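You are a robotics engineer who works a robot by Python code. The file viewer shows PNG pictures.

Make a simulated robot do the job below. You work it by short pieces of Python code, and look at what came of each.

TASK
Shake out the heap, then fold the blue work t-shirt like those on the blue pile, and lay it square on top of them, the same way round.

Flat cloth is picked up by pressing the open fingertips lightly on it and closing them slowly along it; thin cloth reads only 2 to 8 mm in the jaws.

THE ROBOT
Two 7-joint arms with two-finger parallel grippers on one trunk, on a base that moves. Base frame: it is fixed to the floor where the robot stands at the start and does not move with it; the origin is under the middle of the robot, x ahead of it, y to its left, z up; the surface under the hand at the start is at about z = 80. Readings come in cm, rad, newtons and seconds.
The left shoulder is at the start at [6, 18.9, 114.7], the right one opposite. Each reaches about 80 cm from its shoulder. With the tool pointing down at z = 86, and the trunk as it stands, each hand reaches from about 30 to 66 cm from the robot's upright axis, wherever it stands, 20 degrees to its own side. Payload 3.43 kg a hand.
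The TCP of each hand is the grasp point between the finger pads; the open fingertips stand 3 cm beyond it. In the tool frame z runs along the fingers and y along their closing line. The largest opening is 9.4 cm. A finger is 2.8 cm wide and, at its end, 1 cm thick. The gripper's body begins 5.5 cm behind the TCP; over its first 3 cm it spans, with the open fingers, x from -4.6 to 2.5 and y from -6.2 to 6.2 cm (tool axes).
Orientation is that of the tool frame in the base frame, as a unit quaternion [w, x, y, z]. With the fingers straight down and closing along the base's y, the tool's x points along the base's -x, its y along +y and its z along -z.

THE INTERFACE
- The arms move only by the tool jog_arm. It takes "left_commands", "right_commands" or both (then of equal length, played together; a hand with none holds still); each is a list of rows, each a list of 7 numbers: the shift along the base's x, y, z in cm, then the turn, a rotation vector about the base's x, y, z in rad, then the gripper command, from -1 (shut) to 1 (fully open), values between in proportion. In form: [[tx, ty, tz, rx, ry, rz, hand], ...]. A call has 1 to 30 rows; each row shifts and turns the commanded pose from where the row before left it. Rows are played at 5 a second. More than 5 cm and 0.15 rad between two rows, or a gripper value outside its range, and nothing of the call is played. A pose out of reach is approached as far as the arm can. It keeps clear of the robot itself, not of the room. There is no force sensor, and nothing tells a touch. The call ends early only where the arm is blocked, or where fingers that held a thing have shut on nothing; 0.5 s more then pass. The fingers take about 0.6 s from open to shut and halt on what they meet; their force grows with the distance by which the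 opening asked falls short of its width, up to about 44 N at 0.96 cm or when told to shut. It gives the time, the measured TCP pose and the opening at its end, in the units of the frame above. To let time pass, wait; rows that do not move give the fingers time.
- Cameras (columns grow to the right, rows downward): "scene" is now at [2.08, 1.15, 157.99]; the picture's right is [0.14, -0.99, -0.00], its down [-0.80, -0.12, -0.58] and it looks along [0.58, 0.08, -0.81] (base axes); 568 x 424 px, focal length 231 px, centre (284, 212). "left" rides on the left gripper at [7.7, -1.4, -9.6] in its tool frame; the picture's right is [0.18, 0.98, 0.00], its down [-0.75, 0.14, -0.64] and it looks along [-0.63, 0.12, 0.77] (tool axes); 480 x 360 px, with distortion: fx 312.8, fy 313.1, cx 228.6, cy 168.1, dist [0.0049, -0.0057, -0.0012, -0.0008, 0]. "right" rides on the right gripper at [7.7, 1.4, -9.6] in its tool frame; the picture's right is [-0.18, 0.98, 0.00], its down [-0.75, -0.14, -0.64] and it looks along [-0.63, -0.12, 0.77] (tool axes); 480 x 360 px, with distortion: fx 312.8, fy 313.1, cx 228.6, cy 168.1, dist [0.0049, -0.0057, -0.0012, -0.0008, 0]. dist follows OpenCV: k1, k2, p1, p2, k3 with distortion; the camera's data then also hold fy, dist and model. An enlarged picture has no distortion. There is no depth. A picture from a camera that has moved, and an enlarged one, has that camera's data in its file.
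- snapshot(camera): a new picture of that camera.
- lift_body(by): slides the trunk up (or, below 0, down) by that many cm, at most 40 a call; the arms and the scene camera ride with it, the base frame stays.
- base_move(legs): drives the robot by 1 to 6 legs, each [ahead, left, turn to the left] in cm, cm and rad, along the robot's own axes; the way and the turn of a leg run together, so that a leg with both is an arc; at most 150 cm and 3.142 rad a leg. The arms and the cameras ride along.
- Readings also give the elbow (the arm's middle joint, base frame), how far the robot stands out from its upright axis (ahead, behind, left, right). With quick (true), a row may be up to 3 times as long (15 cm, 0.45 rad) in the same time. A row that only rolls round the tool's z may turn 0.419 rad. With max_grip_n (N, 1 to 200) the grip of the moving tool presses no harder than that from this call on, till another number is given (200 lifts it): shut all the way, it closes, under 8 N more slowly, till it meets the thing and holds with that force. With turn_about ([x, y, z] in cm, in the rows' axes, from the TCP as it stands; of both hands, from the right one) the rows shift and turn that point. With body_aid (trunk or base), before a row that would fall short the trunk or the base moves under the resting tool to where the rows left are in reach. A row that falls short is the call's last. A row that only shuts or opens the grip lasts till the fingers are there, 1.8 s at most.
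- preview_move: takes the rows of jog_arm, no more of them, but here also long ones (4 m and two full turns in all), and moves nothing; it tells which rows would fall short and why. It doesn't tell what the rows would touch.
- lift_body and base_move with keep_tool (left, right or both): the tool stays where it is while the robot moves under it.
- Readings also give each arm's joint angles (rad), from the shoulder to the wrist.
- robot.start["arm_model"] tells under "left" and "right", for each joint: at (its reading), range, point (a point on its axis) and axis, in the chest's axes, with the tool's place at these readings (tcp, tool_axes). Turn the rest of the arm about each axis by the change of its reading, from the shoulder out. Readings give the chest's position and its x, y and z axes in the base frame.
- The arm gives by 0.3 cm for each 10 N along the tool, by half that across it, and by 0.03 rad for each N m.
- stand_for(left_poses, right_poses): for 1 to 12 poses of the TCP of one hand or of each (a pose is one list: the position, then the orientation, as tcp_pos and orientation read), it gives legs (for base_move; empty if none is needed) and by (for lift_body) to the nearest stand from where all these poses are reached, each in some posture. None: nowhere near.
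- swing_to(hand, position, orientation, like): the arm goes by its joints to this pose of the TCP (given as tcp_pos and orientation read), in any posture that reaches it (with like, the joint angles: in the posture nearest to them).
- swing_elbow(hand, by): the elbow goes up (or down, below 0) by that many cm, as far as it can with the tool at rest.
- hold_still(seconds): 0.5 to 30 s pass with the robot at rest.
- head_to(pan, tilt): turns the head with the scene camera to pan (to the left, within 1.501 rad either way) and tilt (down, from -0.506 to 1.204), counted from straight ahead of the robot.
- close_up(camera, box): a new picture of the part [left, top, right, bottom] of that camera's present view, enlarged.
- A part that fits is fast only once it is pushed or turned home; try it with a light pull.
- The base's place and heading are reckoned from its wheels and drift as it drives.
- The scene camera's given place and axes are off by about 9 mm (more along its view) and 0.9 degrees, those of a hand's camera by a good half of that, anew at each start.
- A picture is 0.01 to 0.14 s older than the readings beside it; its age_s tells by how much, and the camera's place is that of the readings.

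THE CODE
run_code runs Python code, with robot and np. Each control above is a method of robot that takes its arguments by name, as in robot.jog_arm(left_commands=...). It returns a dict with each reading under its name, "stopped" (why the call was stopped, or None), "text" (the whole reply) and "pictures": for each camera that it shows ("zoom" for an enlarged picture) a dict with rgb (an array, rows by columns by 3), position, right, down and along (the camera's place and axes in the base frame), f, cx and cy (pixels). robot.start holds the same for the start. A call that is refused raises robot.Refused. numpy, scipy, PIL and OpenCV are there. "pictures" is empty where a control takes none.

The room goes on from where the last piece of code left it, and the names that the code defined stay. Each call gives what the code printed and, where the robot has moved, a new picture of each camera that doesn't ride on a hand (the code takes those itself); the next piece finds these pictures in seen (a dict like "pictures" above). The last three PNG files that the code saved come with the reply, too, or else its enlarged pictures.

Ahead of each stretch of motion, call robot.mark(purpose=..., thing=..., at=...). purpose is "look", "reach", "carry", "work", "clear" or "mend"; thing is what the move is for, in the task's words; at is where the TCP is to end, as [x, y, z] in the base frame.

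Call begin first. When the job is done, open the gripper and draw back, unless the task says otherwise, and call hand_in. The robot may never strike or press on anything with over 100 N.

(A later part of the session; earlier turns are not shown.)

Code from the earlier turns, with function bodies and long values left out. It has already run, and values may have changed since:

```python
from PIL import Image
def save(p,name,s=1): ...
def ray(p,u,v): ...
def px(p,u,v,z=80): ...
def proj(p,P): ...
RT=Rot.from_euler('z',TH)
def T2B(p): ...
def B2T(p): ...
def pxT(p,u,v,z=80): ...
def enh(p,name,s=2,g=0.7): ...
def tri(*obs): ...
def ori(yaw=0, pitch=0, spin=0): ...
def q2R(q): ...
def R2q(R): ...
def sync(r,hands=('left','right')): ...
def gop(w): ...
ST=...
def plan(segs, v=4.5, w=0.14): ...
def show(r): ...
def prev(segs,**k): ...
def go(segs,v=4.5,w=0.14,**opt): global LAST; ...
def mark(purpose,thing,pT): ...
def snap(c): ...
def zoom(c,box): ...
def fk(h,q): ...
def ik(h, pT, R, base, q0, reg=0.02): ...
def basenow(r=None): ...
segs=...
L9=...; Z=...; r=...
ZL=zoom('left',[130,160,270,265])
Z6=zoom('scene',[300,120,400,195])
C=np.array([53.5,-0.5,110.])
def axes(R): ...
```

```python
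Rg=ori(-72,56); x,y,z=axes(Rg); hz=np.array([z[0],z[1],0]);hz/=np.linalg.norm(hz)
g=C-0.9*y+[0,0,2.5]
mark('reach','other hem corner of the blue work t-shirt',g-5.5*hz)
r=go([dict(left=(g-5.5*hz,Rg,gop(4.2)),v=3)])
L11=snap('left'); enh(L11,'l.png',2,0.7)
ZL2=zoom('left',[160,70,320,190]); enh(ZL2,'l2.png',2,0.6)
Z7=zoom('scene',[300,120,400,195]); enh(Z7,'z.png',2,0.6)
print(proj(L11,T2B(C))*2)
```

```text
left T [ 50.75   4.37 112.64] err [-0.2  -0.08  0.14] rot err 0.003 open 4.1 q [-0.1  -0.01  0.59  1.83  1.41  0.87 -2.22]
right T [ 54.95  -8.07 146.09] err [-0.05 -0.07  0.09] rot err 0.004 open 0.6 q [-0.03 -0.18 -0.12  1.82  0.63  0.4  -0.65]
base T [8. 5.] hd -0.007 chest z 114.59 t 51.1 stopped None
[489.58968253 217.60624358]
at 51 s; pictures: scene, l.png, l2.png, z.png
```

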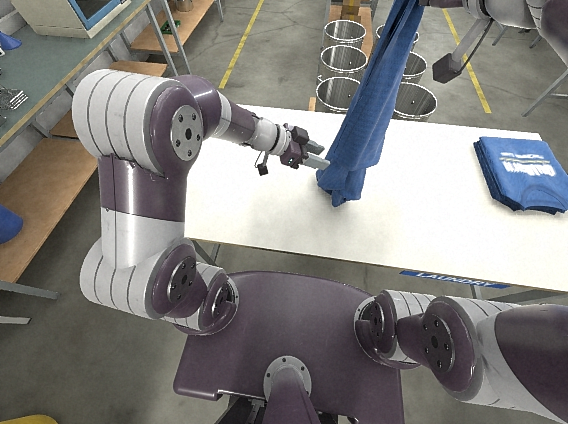

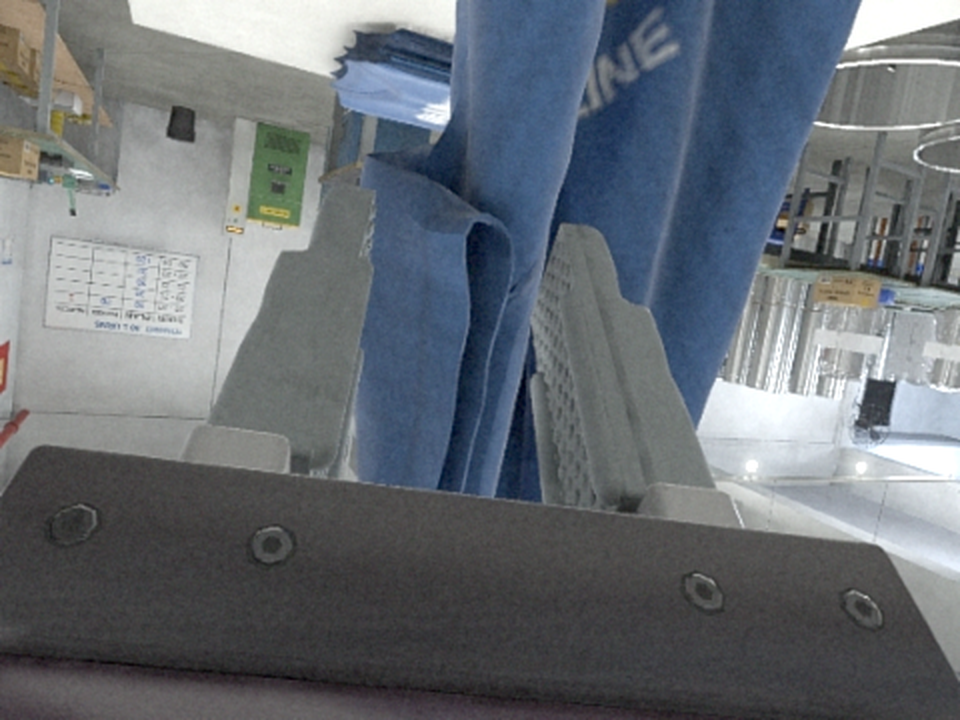

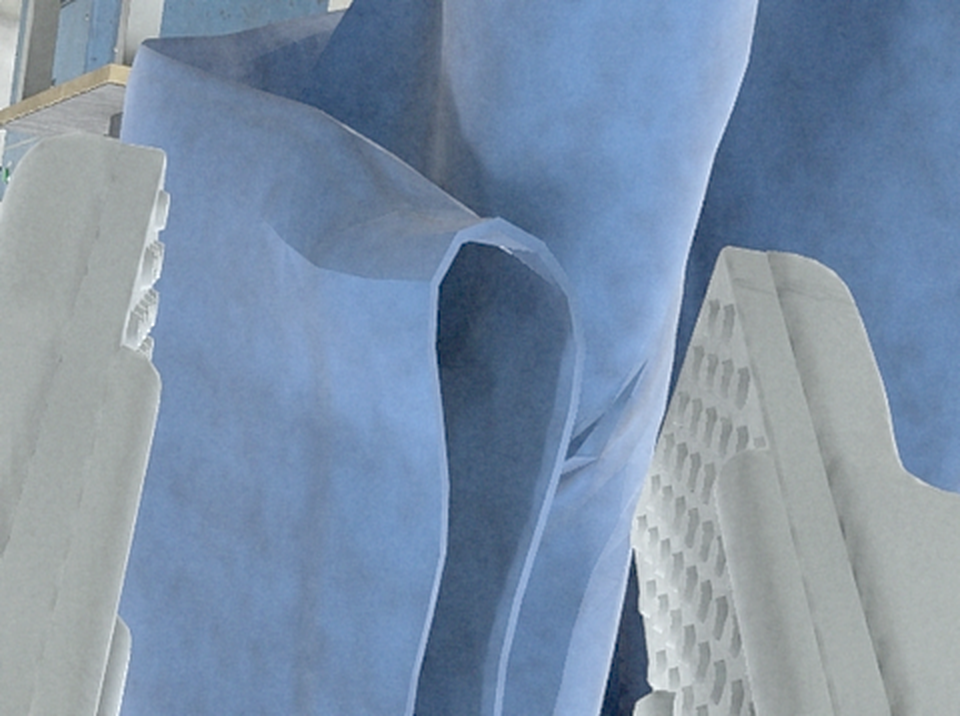

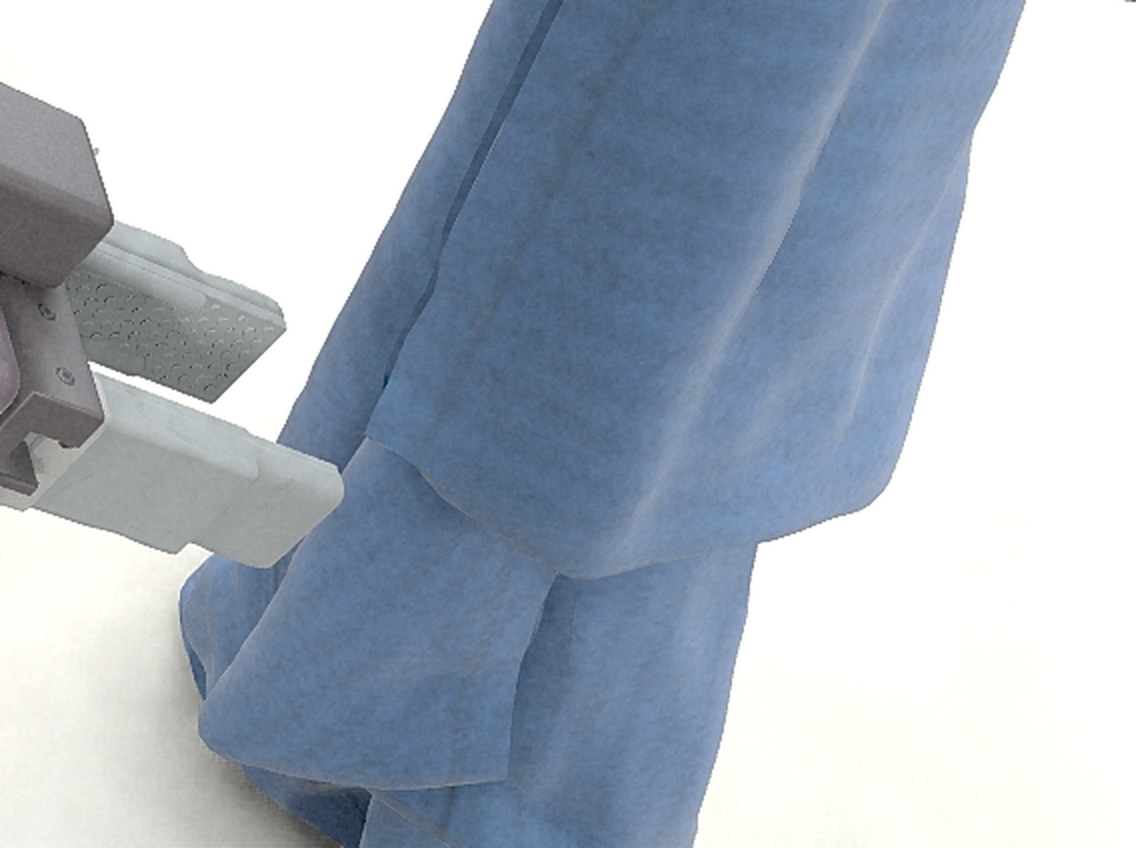

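```python
C2,e_=tri((ZL2,490/2,220/2),(ZL,515/2,452/2)); print(C2,e_,tri((ZL2,490/2,220/2),(Z7,367/2,435/2)))
pl=B2T(LAST['left_tcp_pos'])
def plane_hit(p,u,v,P0,n):
    d=B2T(ray(p,u,v));o=B2T(p['position']); return o+d*((P0-o)@n)/(d@n)
for nm,uv,dep in [('corner',(490,220),0),('inner',(583,330),0),('outer',(432,300),0),('inner hi',(520,580),0),('col',(680,300),1.0),('col',(680,300),2.0),('col hi',(630,570),1.0),('col low',(750,50),1.0),('bulge',(125,130),4)]:
    P=plane_hit(ZL2,uv[0]/2,uv[1]/2,C2+dep*hz,hz); D=P-pl; print(nm,P.round(1),'fwd %.1f y %.2f z %.1f'%(D@hz,D@y,D[2]))
print('crease',tri((ZL2,565/2,470/2),(ZL,580/2,545/2)))
```

```text
[ 53.5  -0.8 109.9] [0.06 0.06] (array([ 53.4,  -0.4, 110.1]), array([0.25, 0.25]))
corner [ 53.4  -0.8 109.9] fwd 5.8 y 0.96 z -2.7
inner [ 54.5  -0.5 110.8] fwd 5.8 y 2.02 z -1.9
outer [ 53.   -1.  110.7] fwd 5.8 y 0.53 z -1.9
inner hi [ 54.2  -0.6 113.3] fwd 5.8 y 1.80 z 0.6
col [ 55.8  -1.1 110.3] fwd 6.8 y 3.16 z -2.4
col [ 56.4  -2.  110.2] fwd 7.8 y 3.40 z -2.4
col hi [ 55.8  -1.1 113.1] fwd 6.8 y 3.11 z 0.4
col low [ 56.1  -1.  107.7] fwd 6.8 y 3.45 z -4.9
bulge [ 51.1  -5.8 109.2] fwd 9.8 y -2.80 z -3.5
crease (array([ 55.6,  -2.2, 112.1]), array([0.2, 0.2]))
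at 51 s; pictures: none, as the robot has not moved
```

```python
p0=ST['left']['p'].copy()
mark('reach','other hem corner of the blue work t-shirt',p0+5.6*hz+0.5*y)
r=go([dict(left=(p0+3.6*hz+0.15*y,None,None),v=1.3),dict(left=(p0+5.6*hz+0.5*y,None,None),v=0.8)])
L12=snap('left'); enh(L12,'l.png',2,0.6)
Z7=zoom('scene',[300,120,400,195]); enh(Z7,'z.png',2,0.6)
```

```text
left T [ 52.95  -0.71 112.57] err [-0.2   0.01  0.07] rot err 0.004 open 4.1 q [-0.24  0.08  0.57  1.71  1.46  0.78 -2.14]
right T [ 54.98  -8.1  146.07] err [-0.02 -0.1   0.07] rot err 0.005 open 0.6 q [-0.03 -0.18 -0.12  1.82  0.63  0.4  -0.66]
base T [8. 5.] hd -0.007 chest z 114.59 t 53.3 stopped None
at 54 s; pictures: scene, l.png, z.png
```

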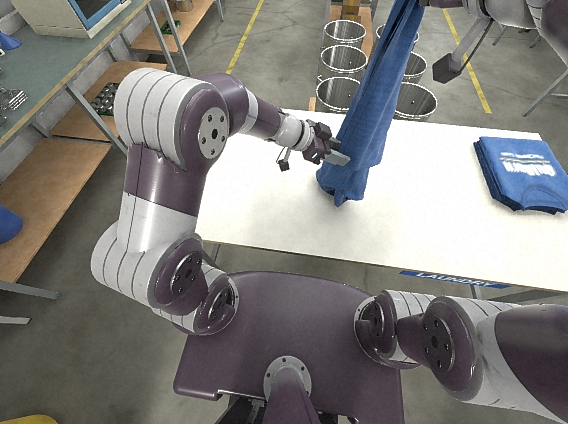

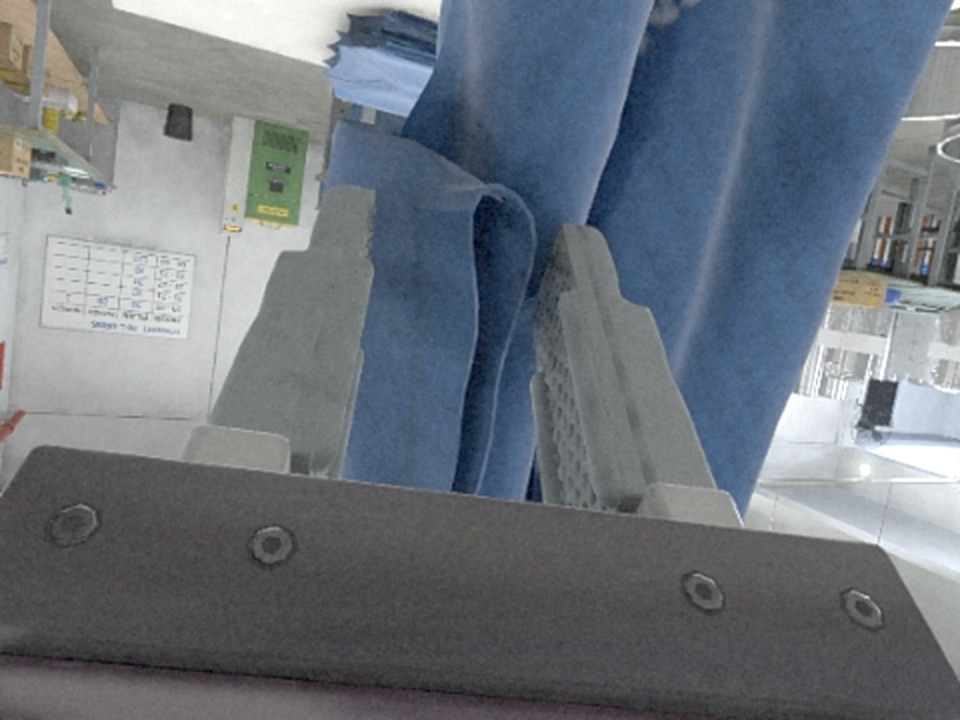

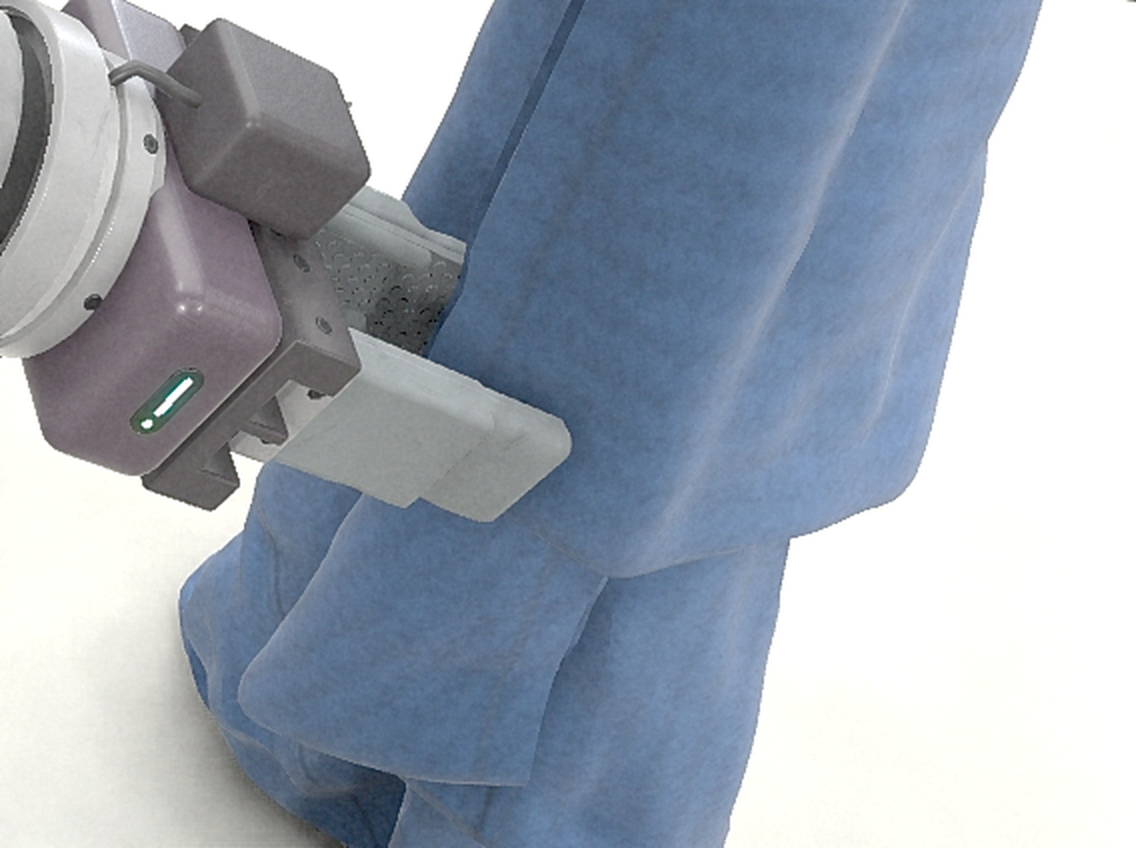

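```python
p0=ST['left']['p'].copy()
r=go([dict(left=(p0+0.6*hz+0.2*y+[0,0,-0.4],None,None)),dict(left=(p0+0.7*hz+1.0*y+[0,0,-0.4],None,-1),n=4),dict(n=2)])
mark('work','heap (shake out)',[47,8,118])
r=go([dict(left=([47,8,118],ori(-60,56),None),v=3)])
L12=snap('left'); enh(L12,'l.png',2,0.6)
Z7=zoom('scene',[260,70,420,215]); enh(Z7,'z.png',2,0.6)
```

```text
left T [ 54.11  -1.01 112.13] err [-0.21  0.06  0.03] rot err 0.005 open 0.36 q [-0.24  0.13  0.56  1.67  1.46  0.79 -2.14]
right T [ 54.98  -8.1  146.07] err [-0.02 -0.1   0.07] rot err 0.005 open 0.6 q [-0.03 -0.18 -0.12  1.82  0.63  0.4  -0.65]
base T [8. 5.] hd -0.007 chest z 114.59 t 55.2 stopped None
left T [ 46.68   7.98 118.01] err [-0.32 -0.02  0.01] rot err 0.008 open 0.36 q [-0.04 -0.18  0.32  2.2   1.44  0.79 -2.1 ]
right T [ 54.9   -8.02 146.08] err [-0.1  -0.02  0.08] rot err 0.004 open 0.6 q [-0.04 -0.21 -0.08  1.81  0.62  0.38 -0.64]
base T [8. 5.] hd -0.007 chest z 114.76 t 57.1 stopped None
at 59 s; pictures: scene, l.png, z.png
```

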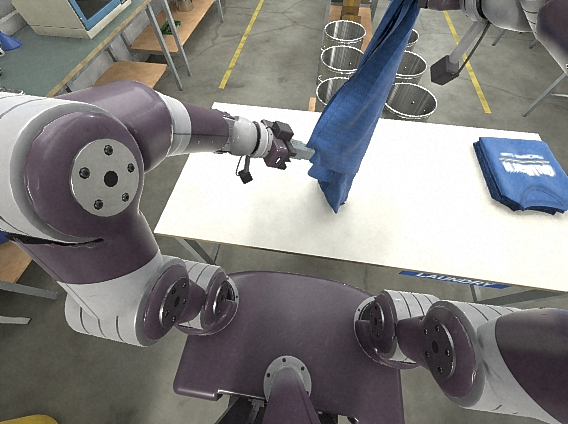

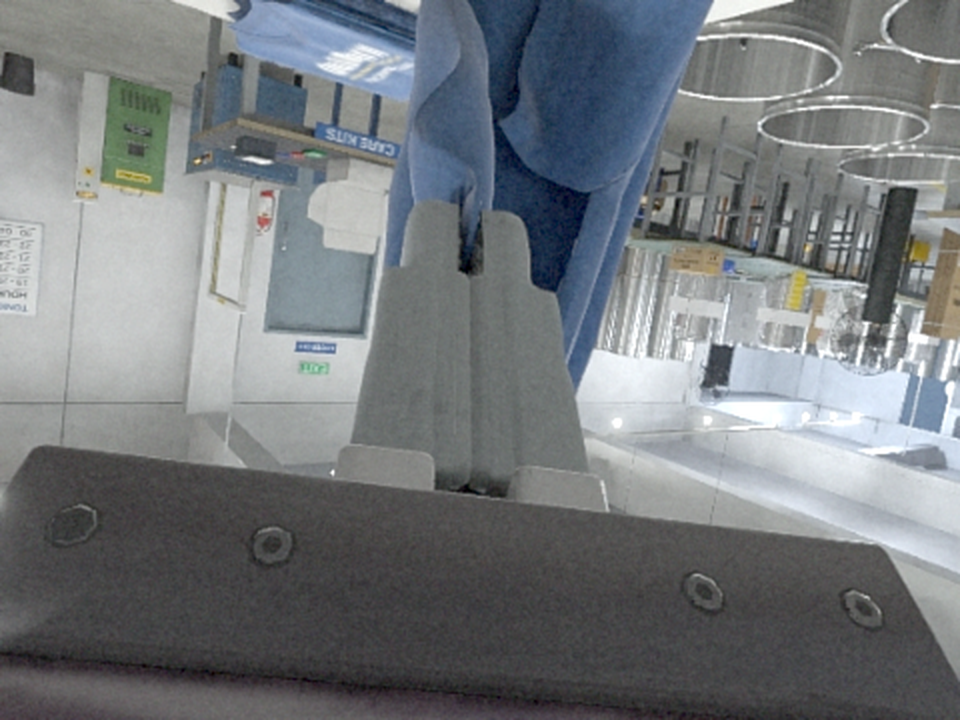

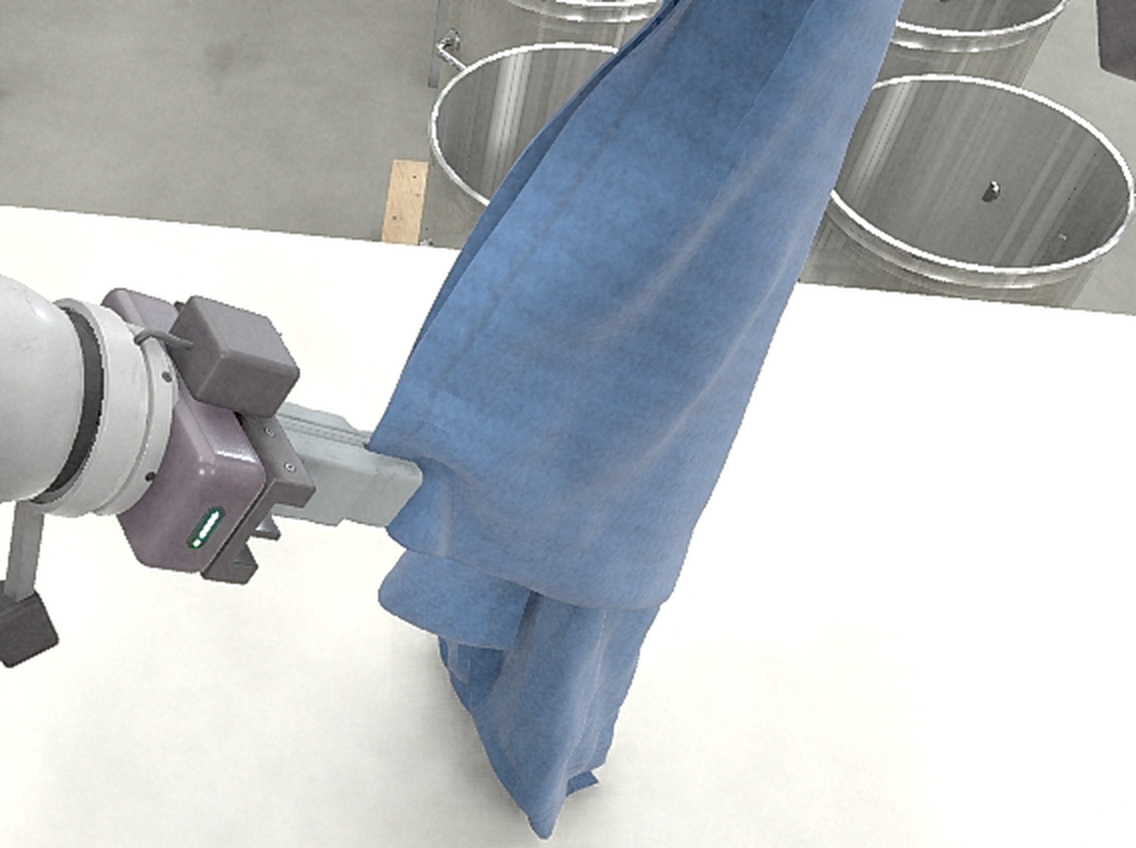

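```python
def body(by,**k):
    global LAST
    z0=LAST['chest position'][2]
    r=robot.lift_body(by=by,**k); LAST=r
    sync(r); show(r); return r
mark('work','heap (shake out)',[47,8,144])
r=body(26)
for pl_,pr_ in [(55,50),(60,55),(65,60)]:
    segs=[dict(left=([45,0,149],ori(-55,pl_),None),right=([62,-22,161],ori(-8,65,-45),None)),
          dict(left=([44,-9,153],ori(-50,pl_),None),right=([67,-36,153],ori(-26,pr_,-100),None))]
    prev(segs)
```

```text
left T [ 46.71   8.02 144.  ] err [0. 0. 0.] rot err 0.000 open 0.36 q [-0.04 -0.16  0.28  2.22  1.45  0.78 -2.11]
right T [ 54.94  -8.01 172.03] err [0. 0. 0.] rot err 0.000 open 0.6 q [-0.04 -0.21 -0.07  1.8   0.62  0.38 -0.64]
base T [8. 5.] hd -0.007 chest z 140.68 t 62.4 stopped None
17 rows: every row is in reach
17 rows: every row is in reach
17 rows: every row is in reach
at 63 s; pictures: scene
```

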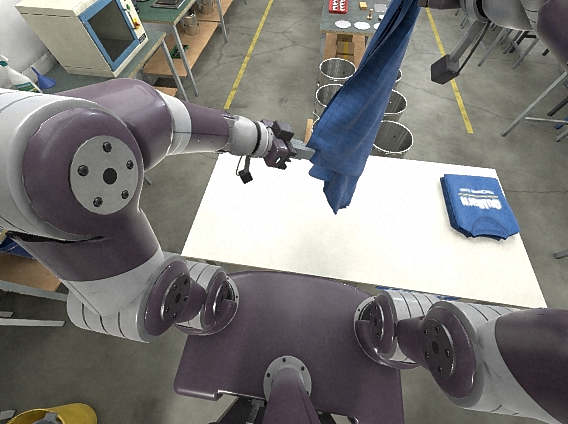

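```python
segs=[dict(left=([45,0,149],ori(-55,55),None),right=([62,-22,161],ori(-8,62,-45),None)),
      dict(left=([44,-9,153],ori(-50,55),None),right=([67,-36,153],ori(-26,50,-100),None))]
mark('work','heap (shake out)',[67,-36,153])
r=go(segs)
r=robot.head_to(pan=-0.35,tilt=0.95)
```

```text
left T [ 44.03  -9.01 152.96] err [ 0.03 -0.01 -0.04] rot err 0.006 open 0.36 q [-0.79  0.04 -0.17  2.13  0.37  0.2  -0.4 ]
right T [ 66.94 -36.02 153.03] err [-0.06 -0.02  0.03] rot err 0.004 open 0.6 q [ 0.36  0.37  0.02  1.4  -0.14  0.47  1.92]
base T [8. 5.] hd -0.007 chest z 140.79 t 67.3 stopped None
at 69 s; pictures: scene
```

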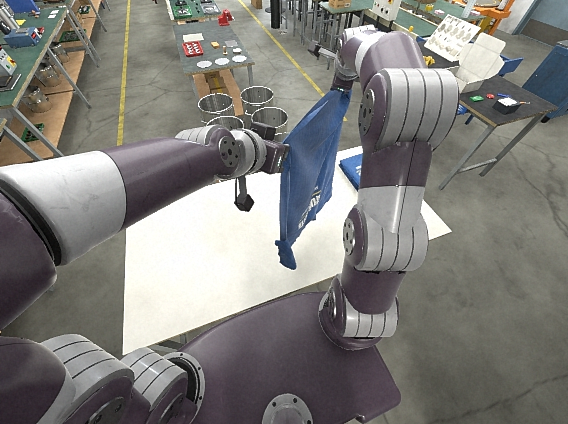

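```python
S6=seen['scene']
Z=zoom('scene',[200,70,440,280]); enh(Z,'z.png',2,0.6)
Z2_=zoom('scene',[260,60,380,190]); enh(Z2_,'z2.png',2,0.6)
R7=snap('right'); L13=snap('left')
a=np.hstack([L13['rgb'],R7['rgb']]); enh({'rgb':a},'lr.png',2,0.7)
```

```text
at 70 s; pictures: z.png, z2.png, lr.png
```

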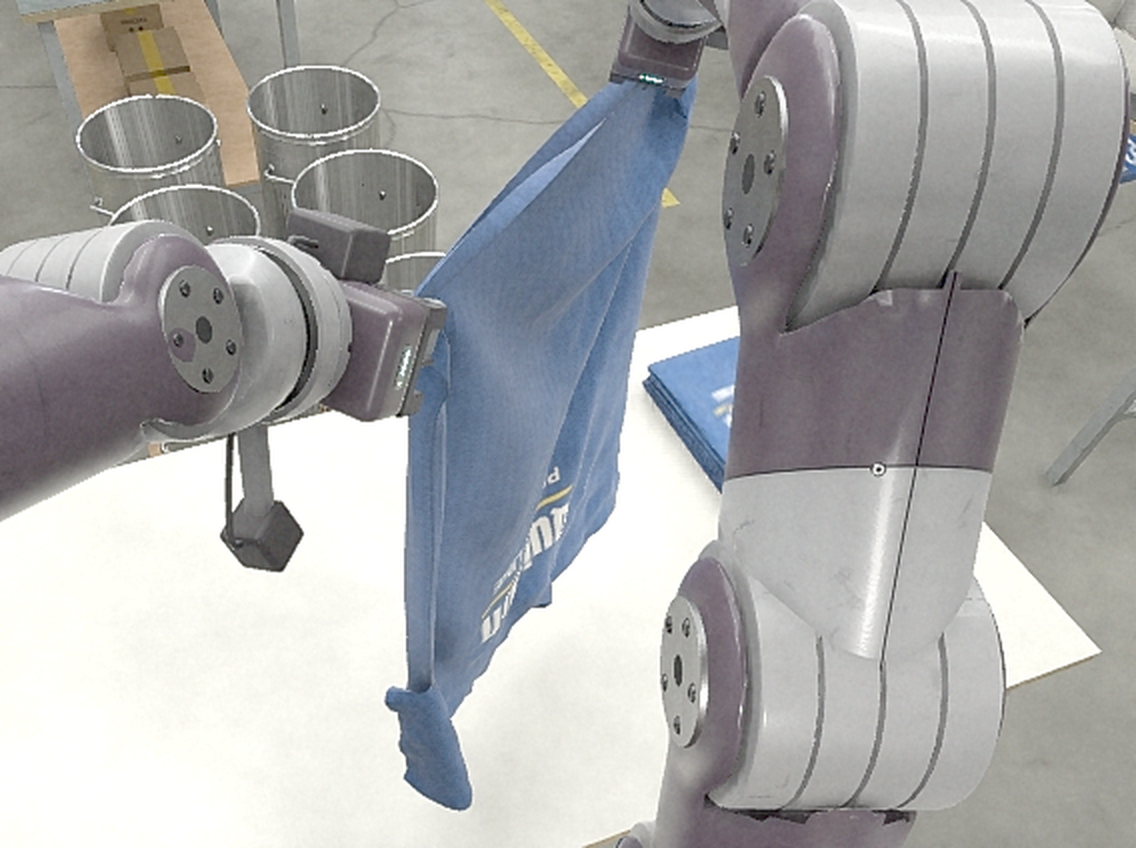

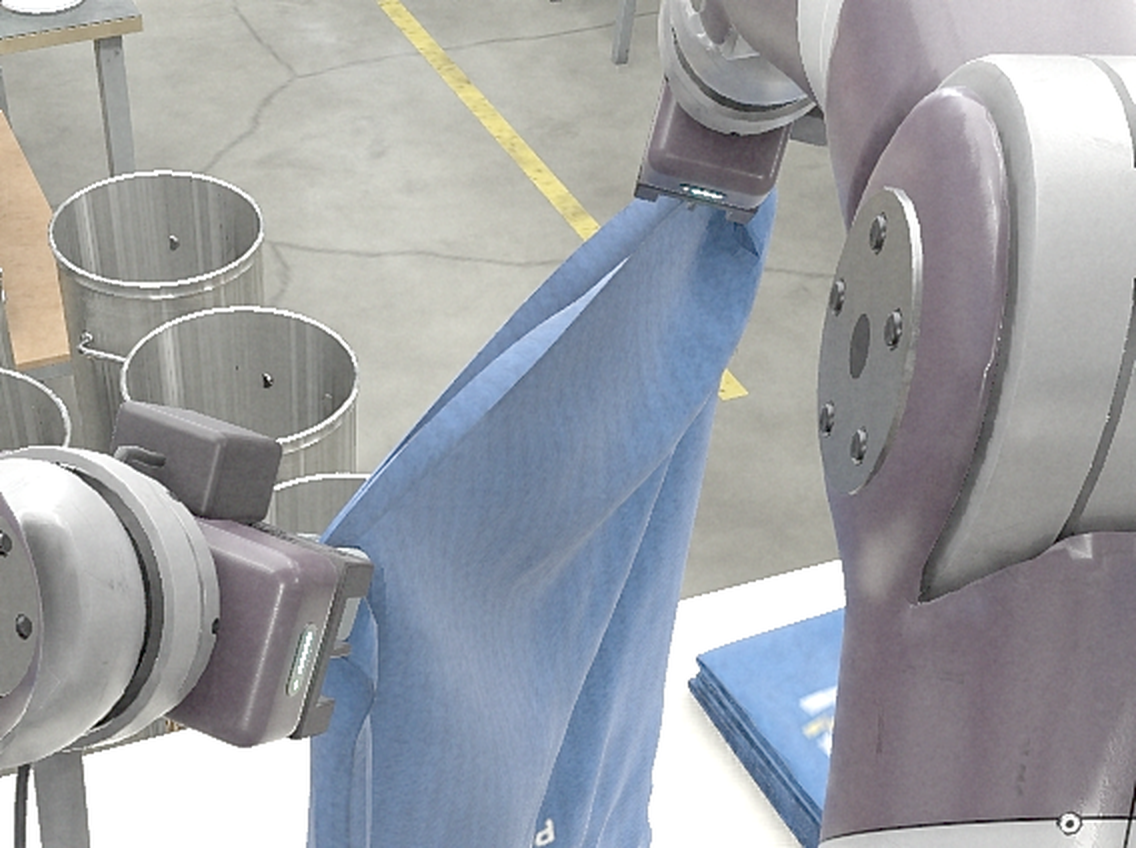

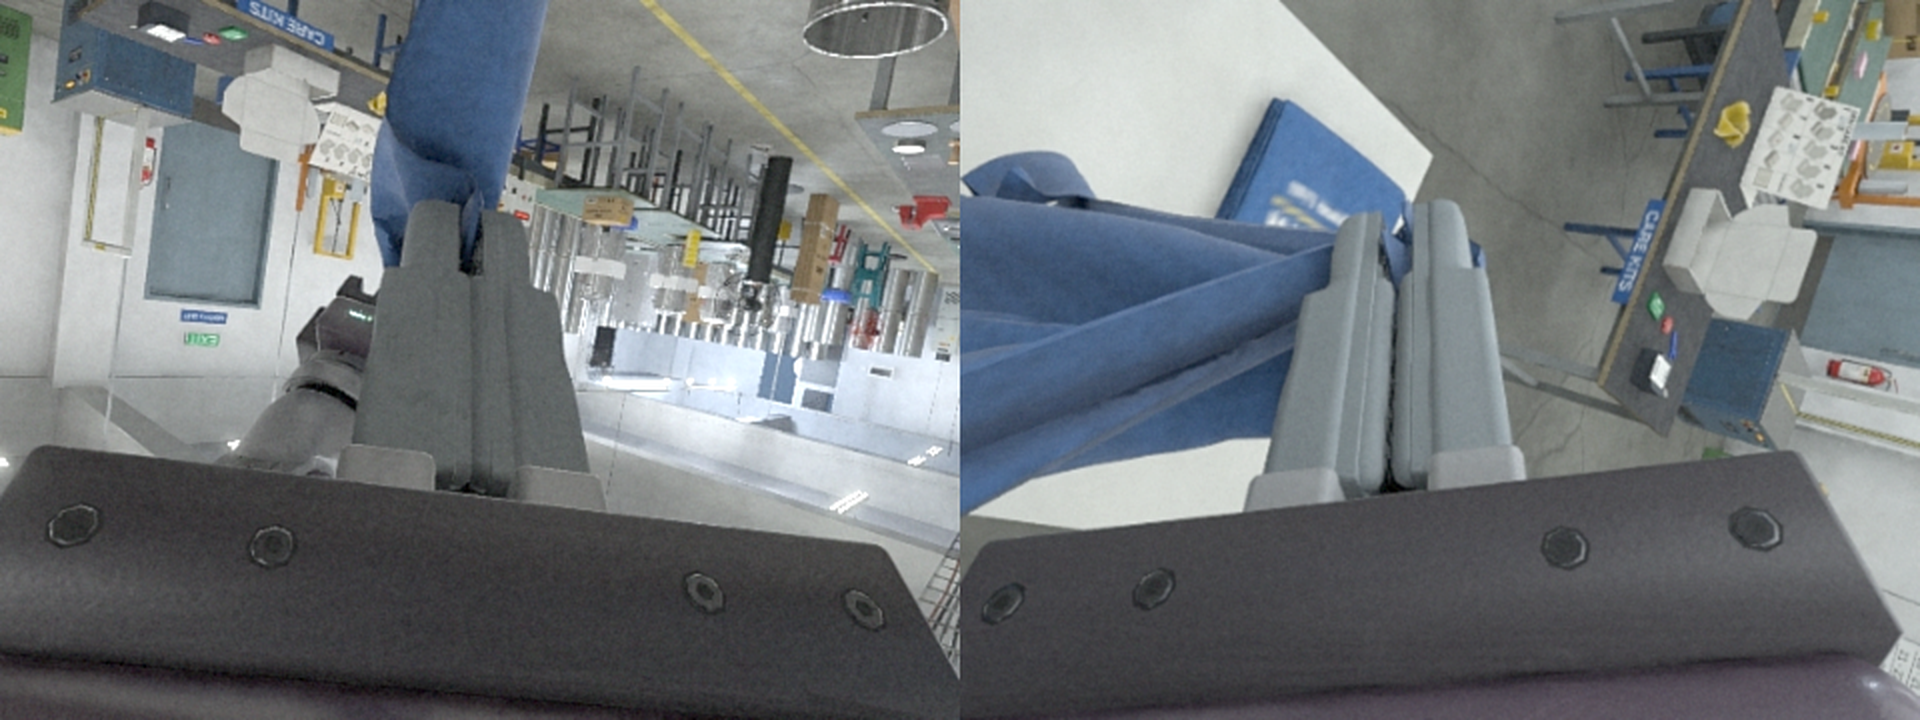

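```python
Za=zoom('scene',[270,170,350,275]); 
Zp=zoom('right',[110,40,240,137]); enh(Zp,'p.png',2,0.7)
enh(Za,'z.png',2,0.55)
Zq=zoom('right',[0,50,160,170]); enh(Zq,'q.png',2,0.55)
```

```text
at 70 s; pictures: p.png, z.png, q.png
```

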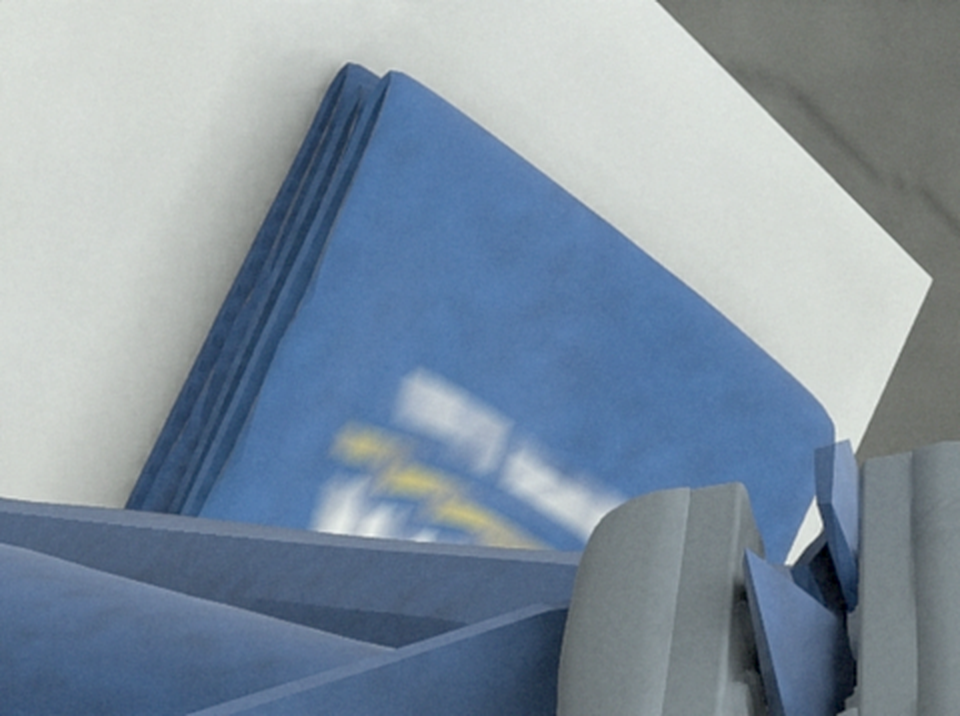

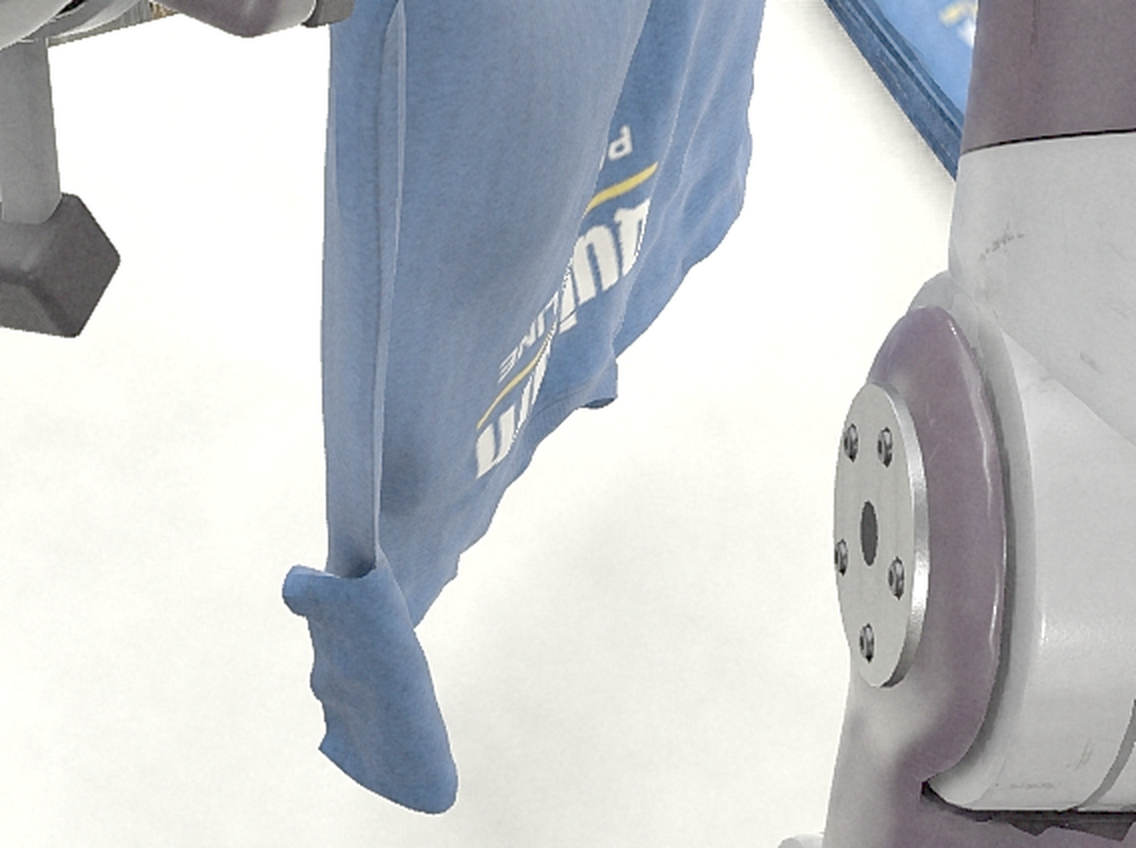

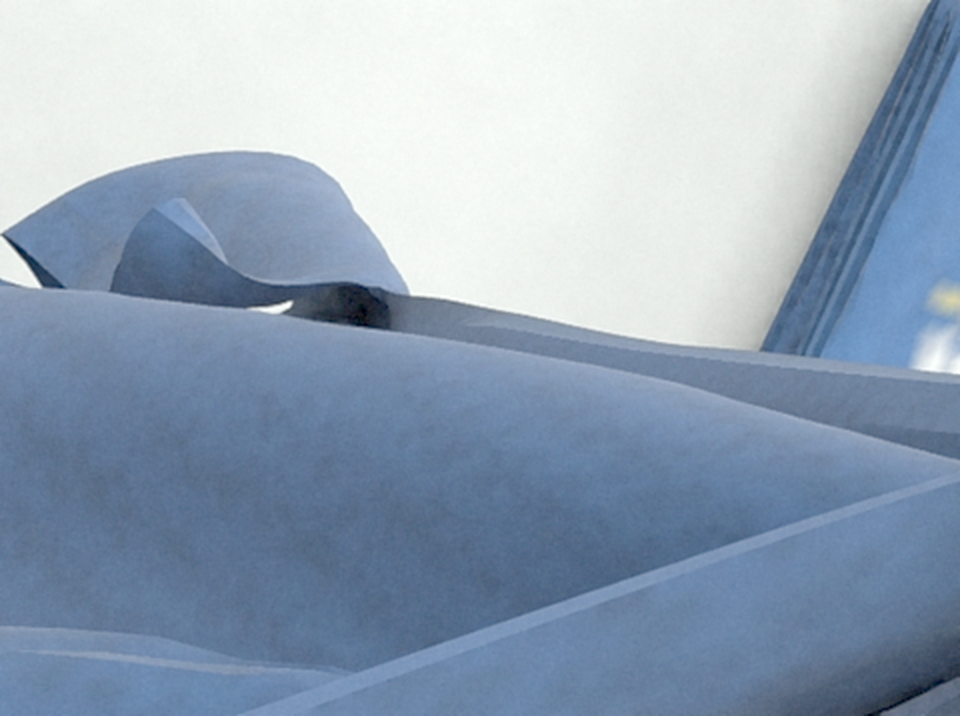

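```python
print('E of LINE earlier',tri((L9,540/2,240/2),(L11,660/2,35/2)))
Zc=zoom('scene',[282,205,322,250]); enh(Zc,'z.png',2,0.5)
# shirt plane
pl=B2T(LAST['left_tcp_pos'])+3*axes(ST['left']['R'])[2]; pr=B2T(LAST['right_tcp_pos'])+3*axes(ST['right']['R'])[2]
u=(pr-pl); print(pl,pr,np.linalg.norm(u)); u[2]=0;u/=np.linalg.norm(u); n=np.cross([0,0,1],u)
for nm,uv in [('collar R',(610,400)),('collar L',(455,578)),('neck mid',(525,450)),('sh R',(745,210)),('P',(620,140)),('E',(505,370)),('slv',(440,812))]:
    P=plane_hit(Za,uv[0]/2,uv[1]/2,pl,n); print(nm,((P-pl)@u).round(1),P[2].round(1))
```

```text
E of LINE earlier (array([ 60.2,  -2.9, 102.3]), array([0.09, 0.09]))
[ 45.60485635 -10.89669122 151.23927069] [ 69.00200771 -37.02538275 151.10163717] 35.073553511949626
collar R 38.5 74.8
collar L 12.2 91.9
neck mid 21.4 92.4
sh R 71.5 60.5
P 30.0 110.6
E 16.5 106.7
slv 13.3 54.8
at 70 s; pictures: z.png
```

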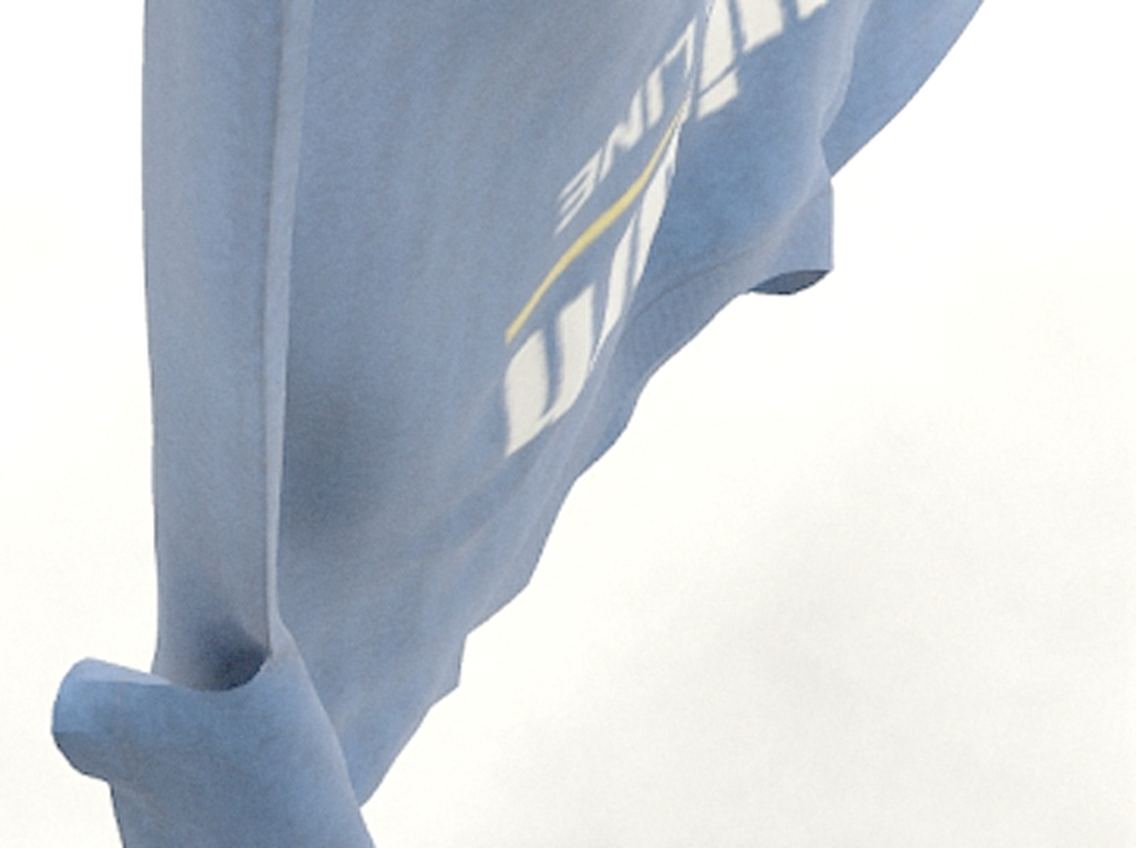

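```python
def tips():
    return [ST[h]['p']+3*axes(ST[h]['R'])[2] for h in ('left','right')]
mark('work','heap (shake out)',[47,-2,153])
segs=[dict(left=([47.5,-1.5,153],ori(-58,50),None),right=([66,-35.5,153],ori(-30,48,-105),None),v=2.5)]
r=go(segs); a_,b_=tips(); print(np.linalg.norm(a_-b_))
robot.hold_still(seconds=1.0)
Z=zoom('scene',[200,70,440,280]); enh(Z,'z.png',2,0.6)
Za=zoom('scene',[255,180,355,265]); enh(Za,'z2.png',2,0.55)
R7=snap('right'); L13=snap('left')
a=np.hstack([L13['rgb'],R7['rgb']]); enh({'rgb':a},'lr.png',2,0.7)
```

```text
left T [ 47.58  -1.63 152.99] err [ 0.08 -0.13 -0.01] rot err 0.004 open 0.36 q [-0.44  0.03 -0.15  2.07  0.85  0.59 -1.15]
right T [ 65.99 -35.65 153.04] err [-0.01 -0.15  0.04] rot err 0.003 open 0.6 q [ 0.34  0.35  0.02  1.4  -0.27  0.54  2.18]
base T [8. 5.] hd -0.007 chest z 140.78 t 71.6 stopped None
38.328999611103725
at 75 s; pictures: scene, z.png, z2.png, lr.png
```

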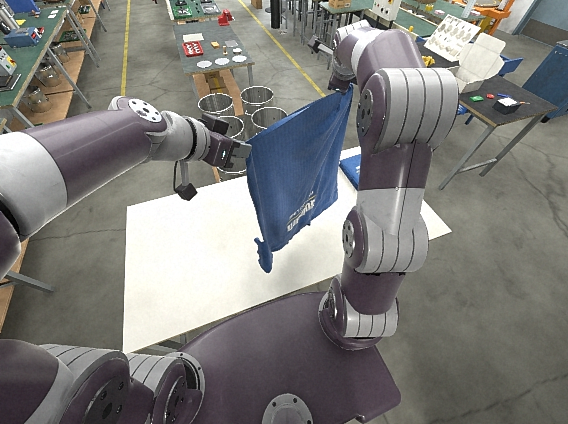

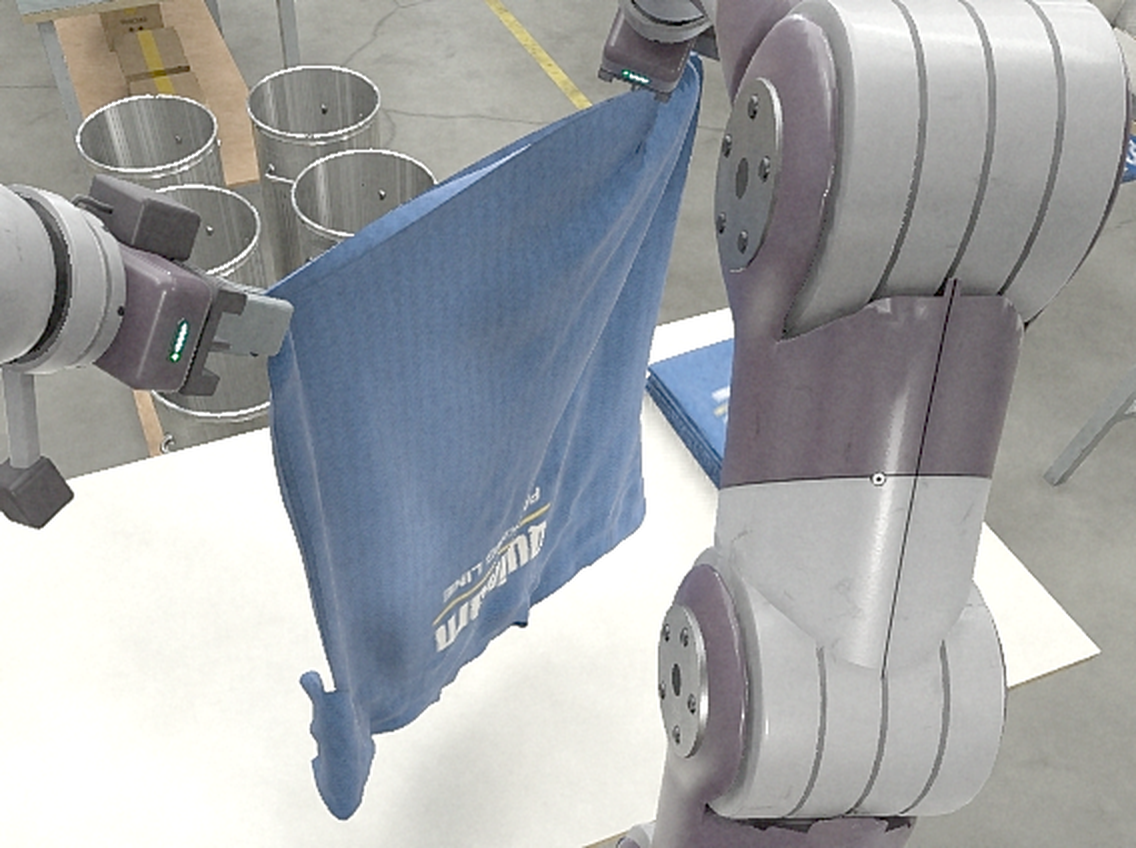

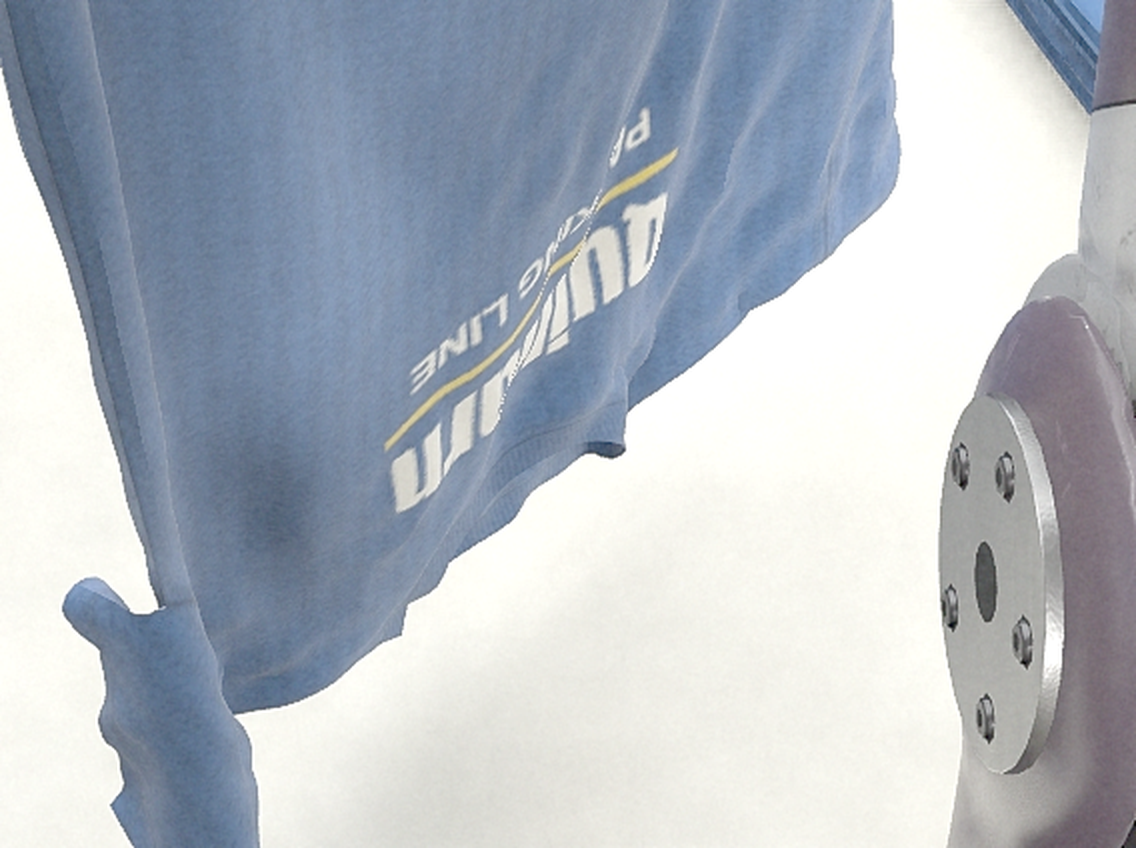

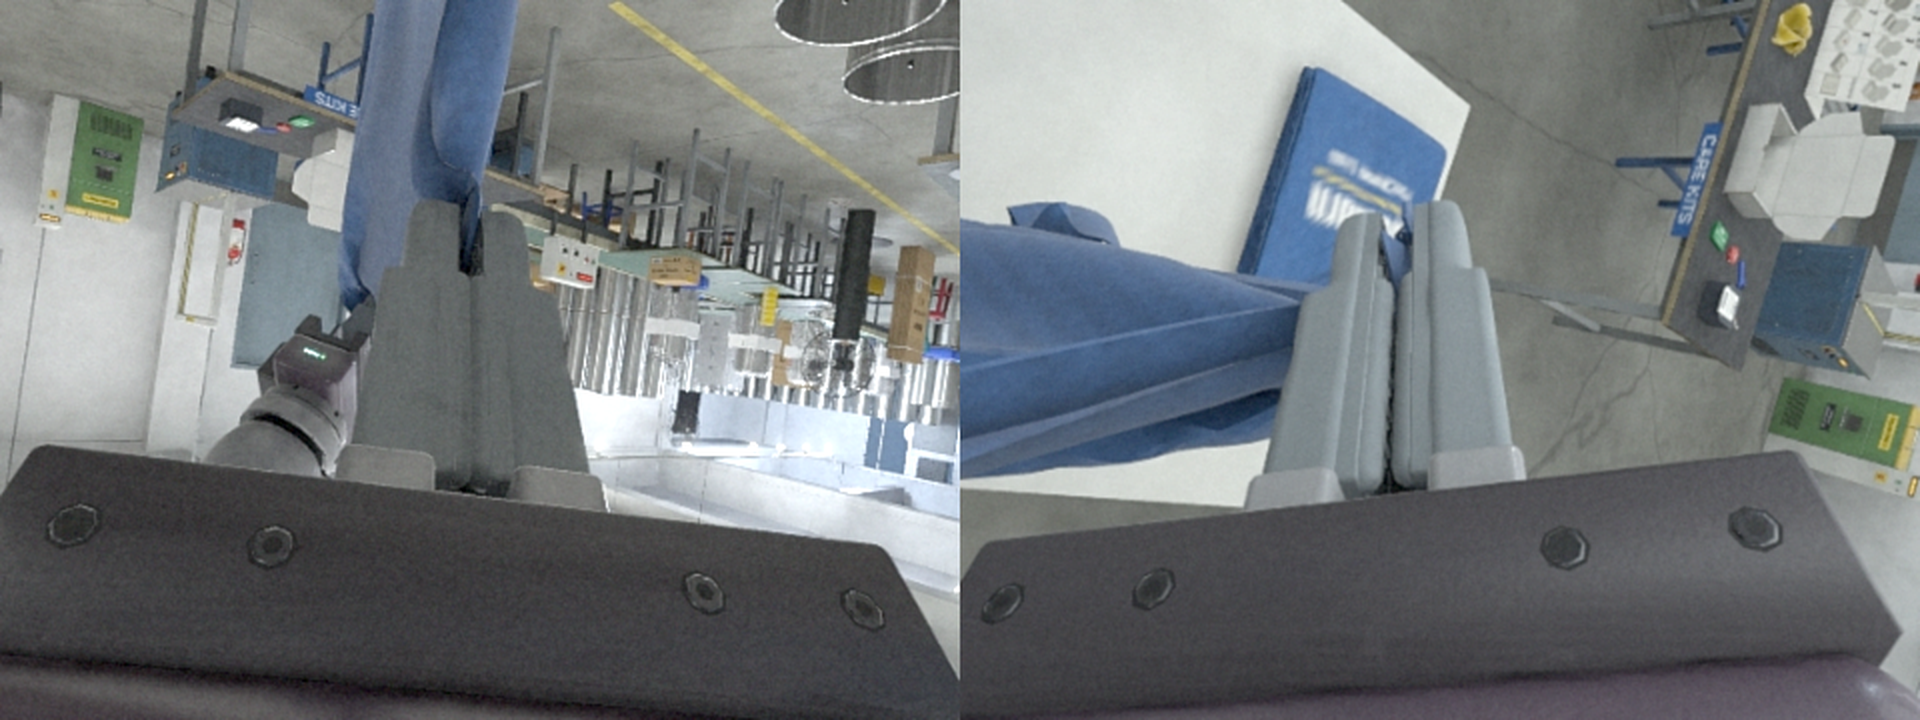

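```python
ims=[zoom('scene',[284,214,320,247]) for i in range(4)]
a=np.mean([p['rgb'].astype(float) for p in ims],0); Zc=ims[0]
g_=a.mean(2); m=g_<200; lo,hi=np.percentile(g_[m],[0.5,90]); 
out=np.clip((g_-lo)/(hi-lo+10),0,1)
Image.fromarray((out*255).astype(np.uint8)).resize((1136,848),Image.LANCZOS).save('z.png')
Zp=zoom('right',[135,25,235,125]); enh(Zp,'p.png',2,0.7)
```

```text
at 75 s; pictures: z.png, p.png
```

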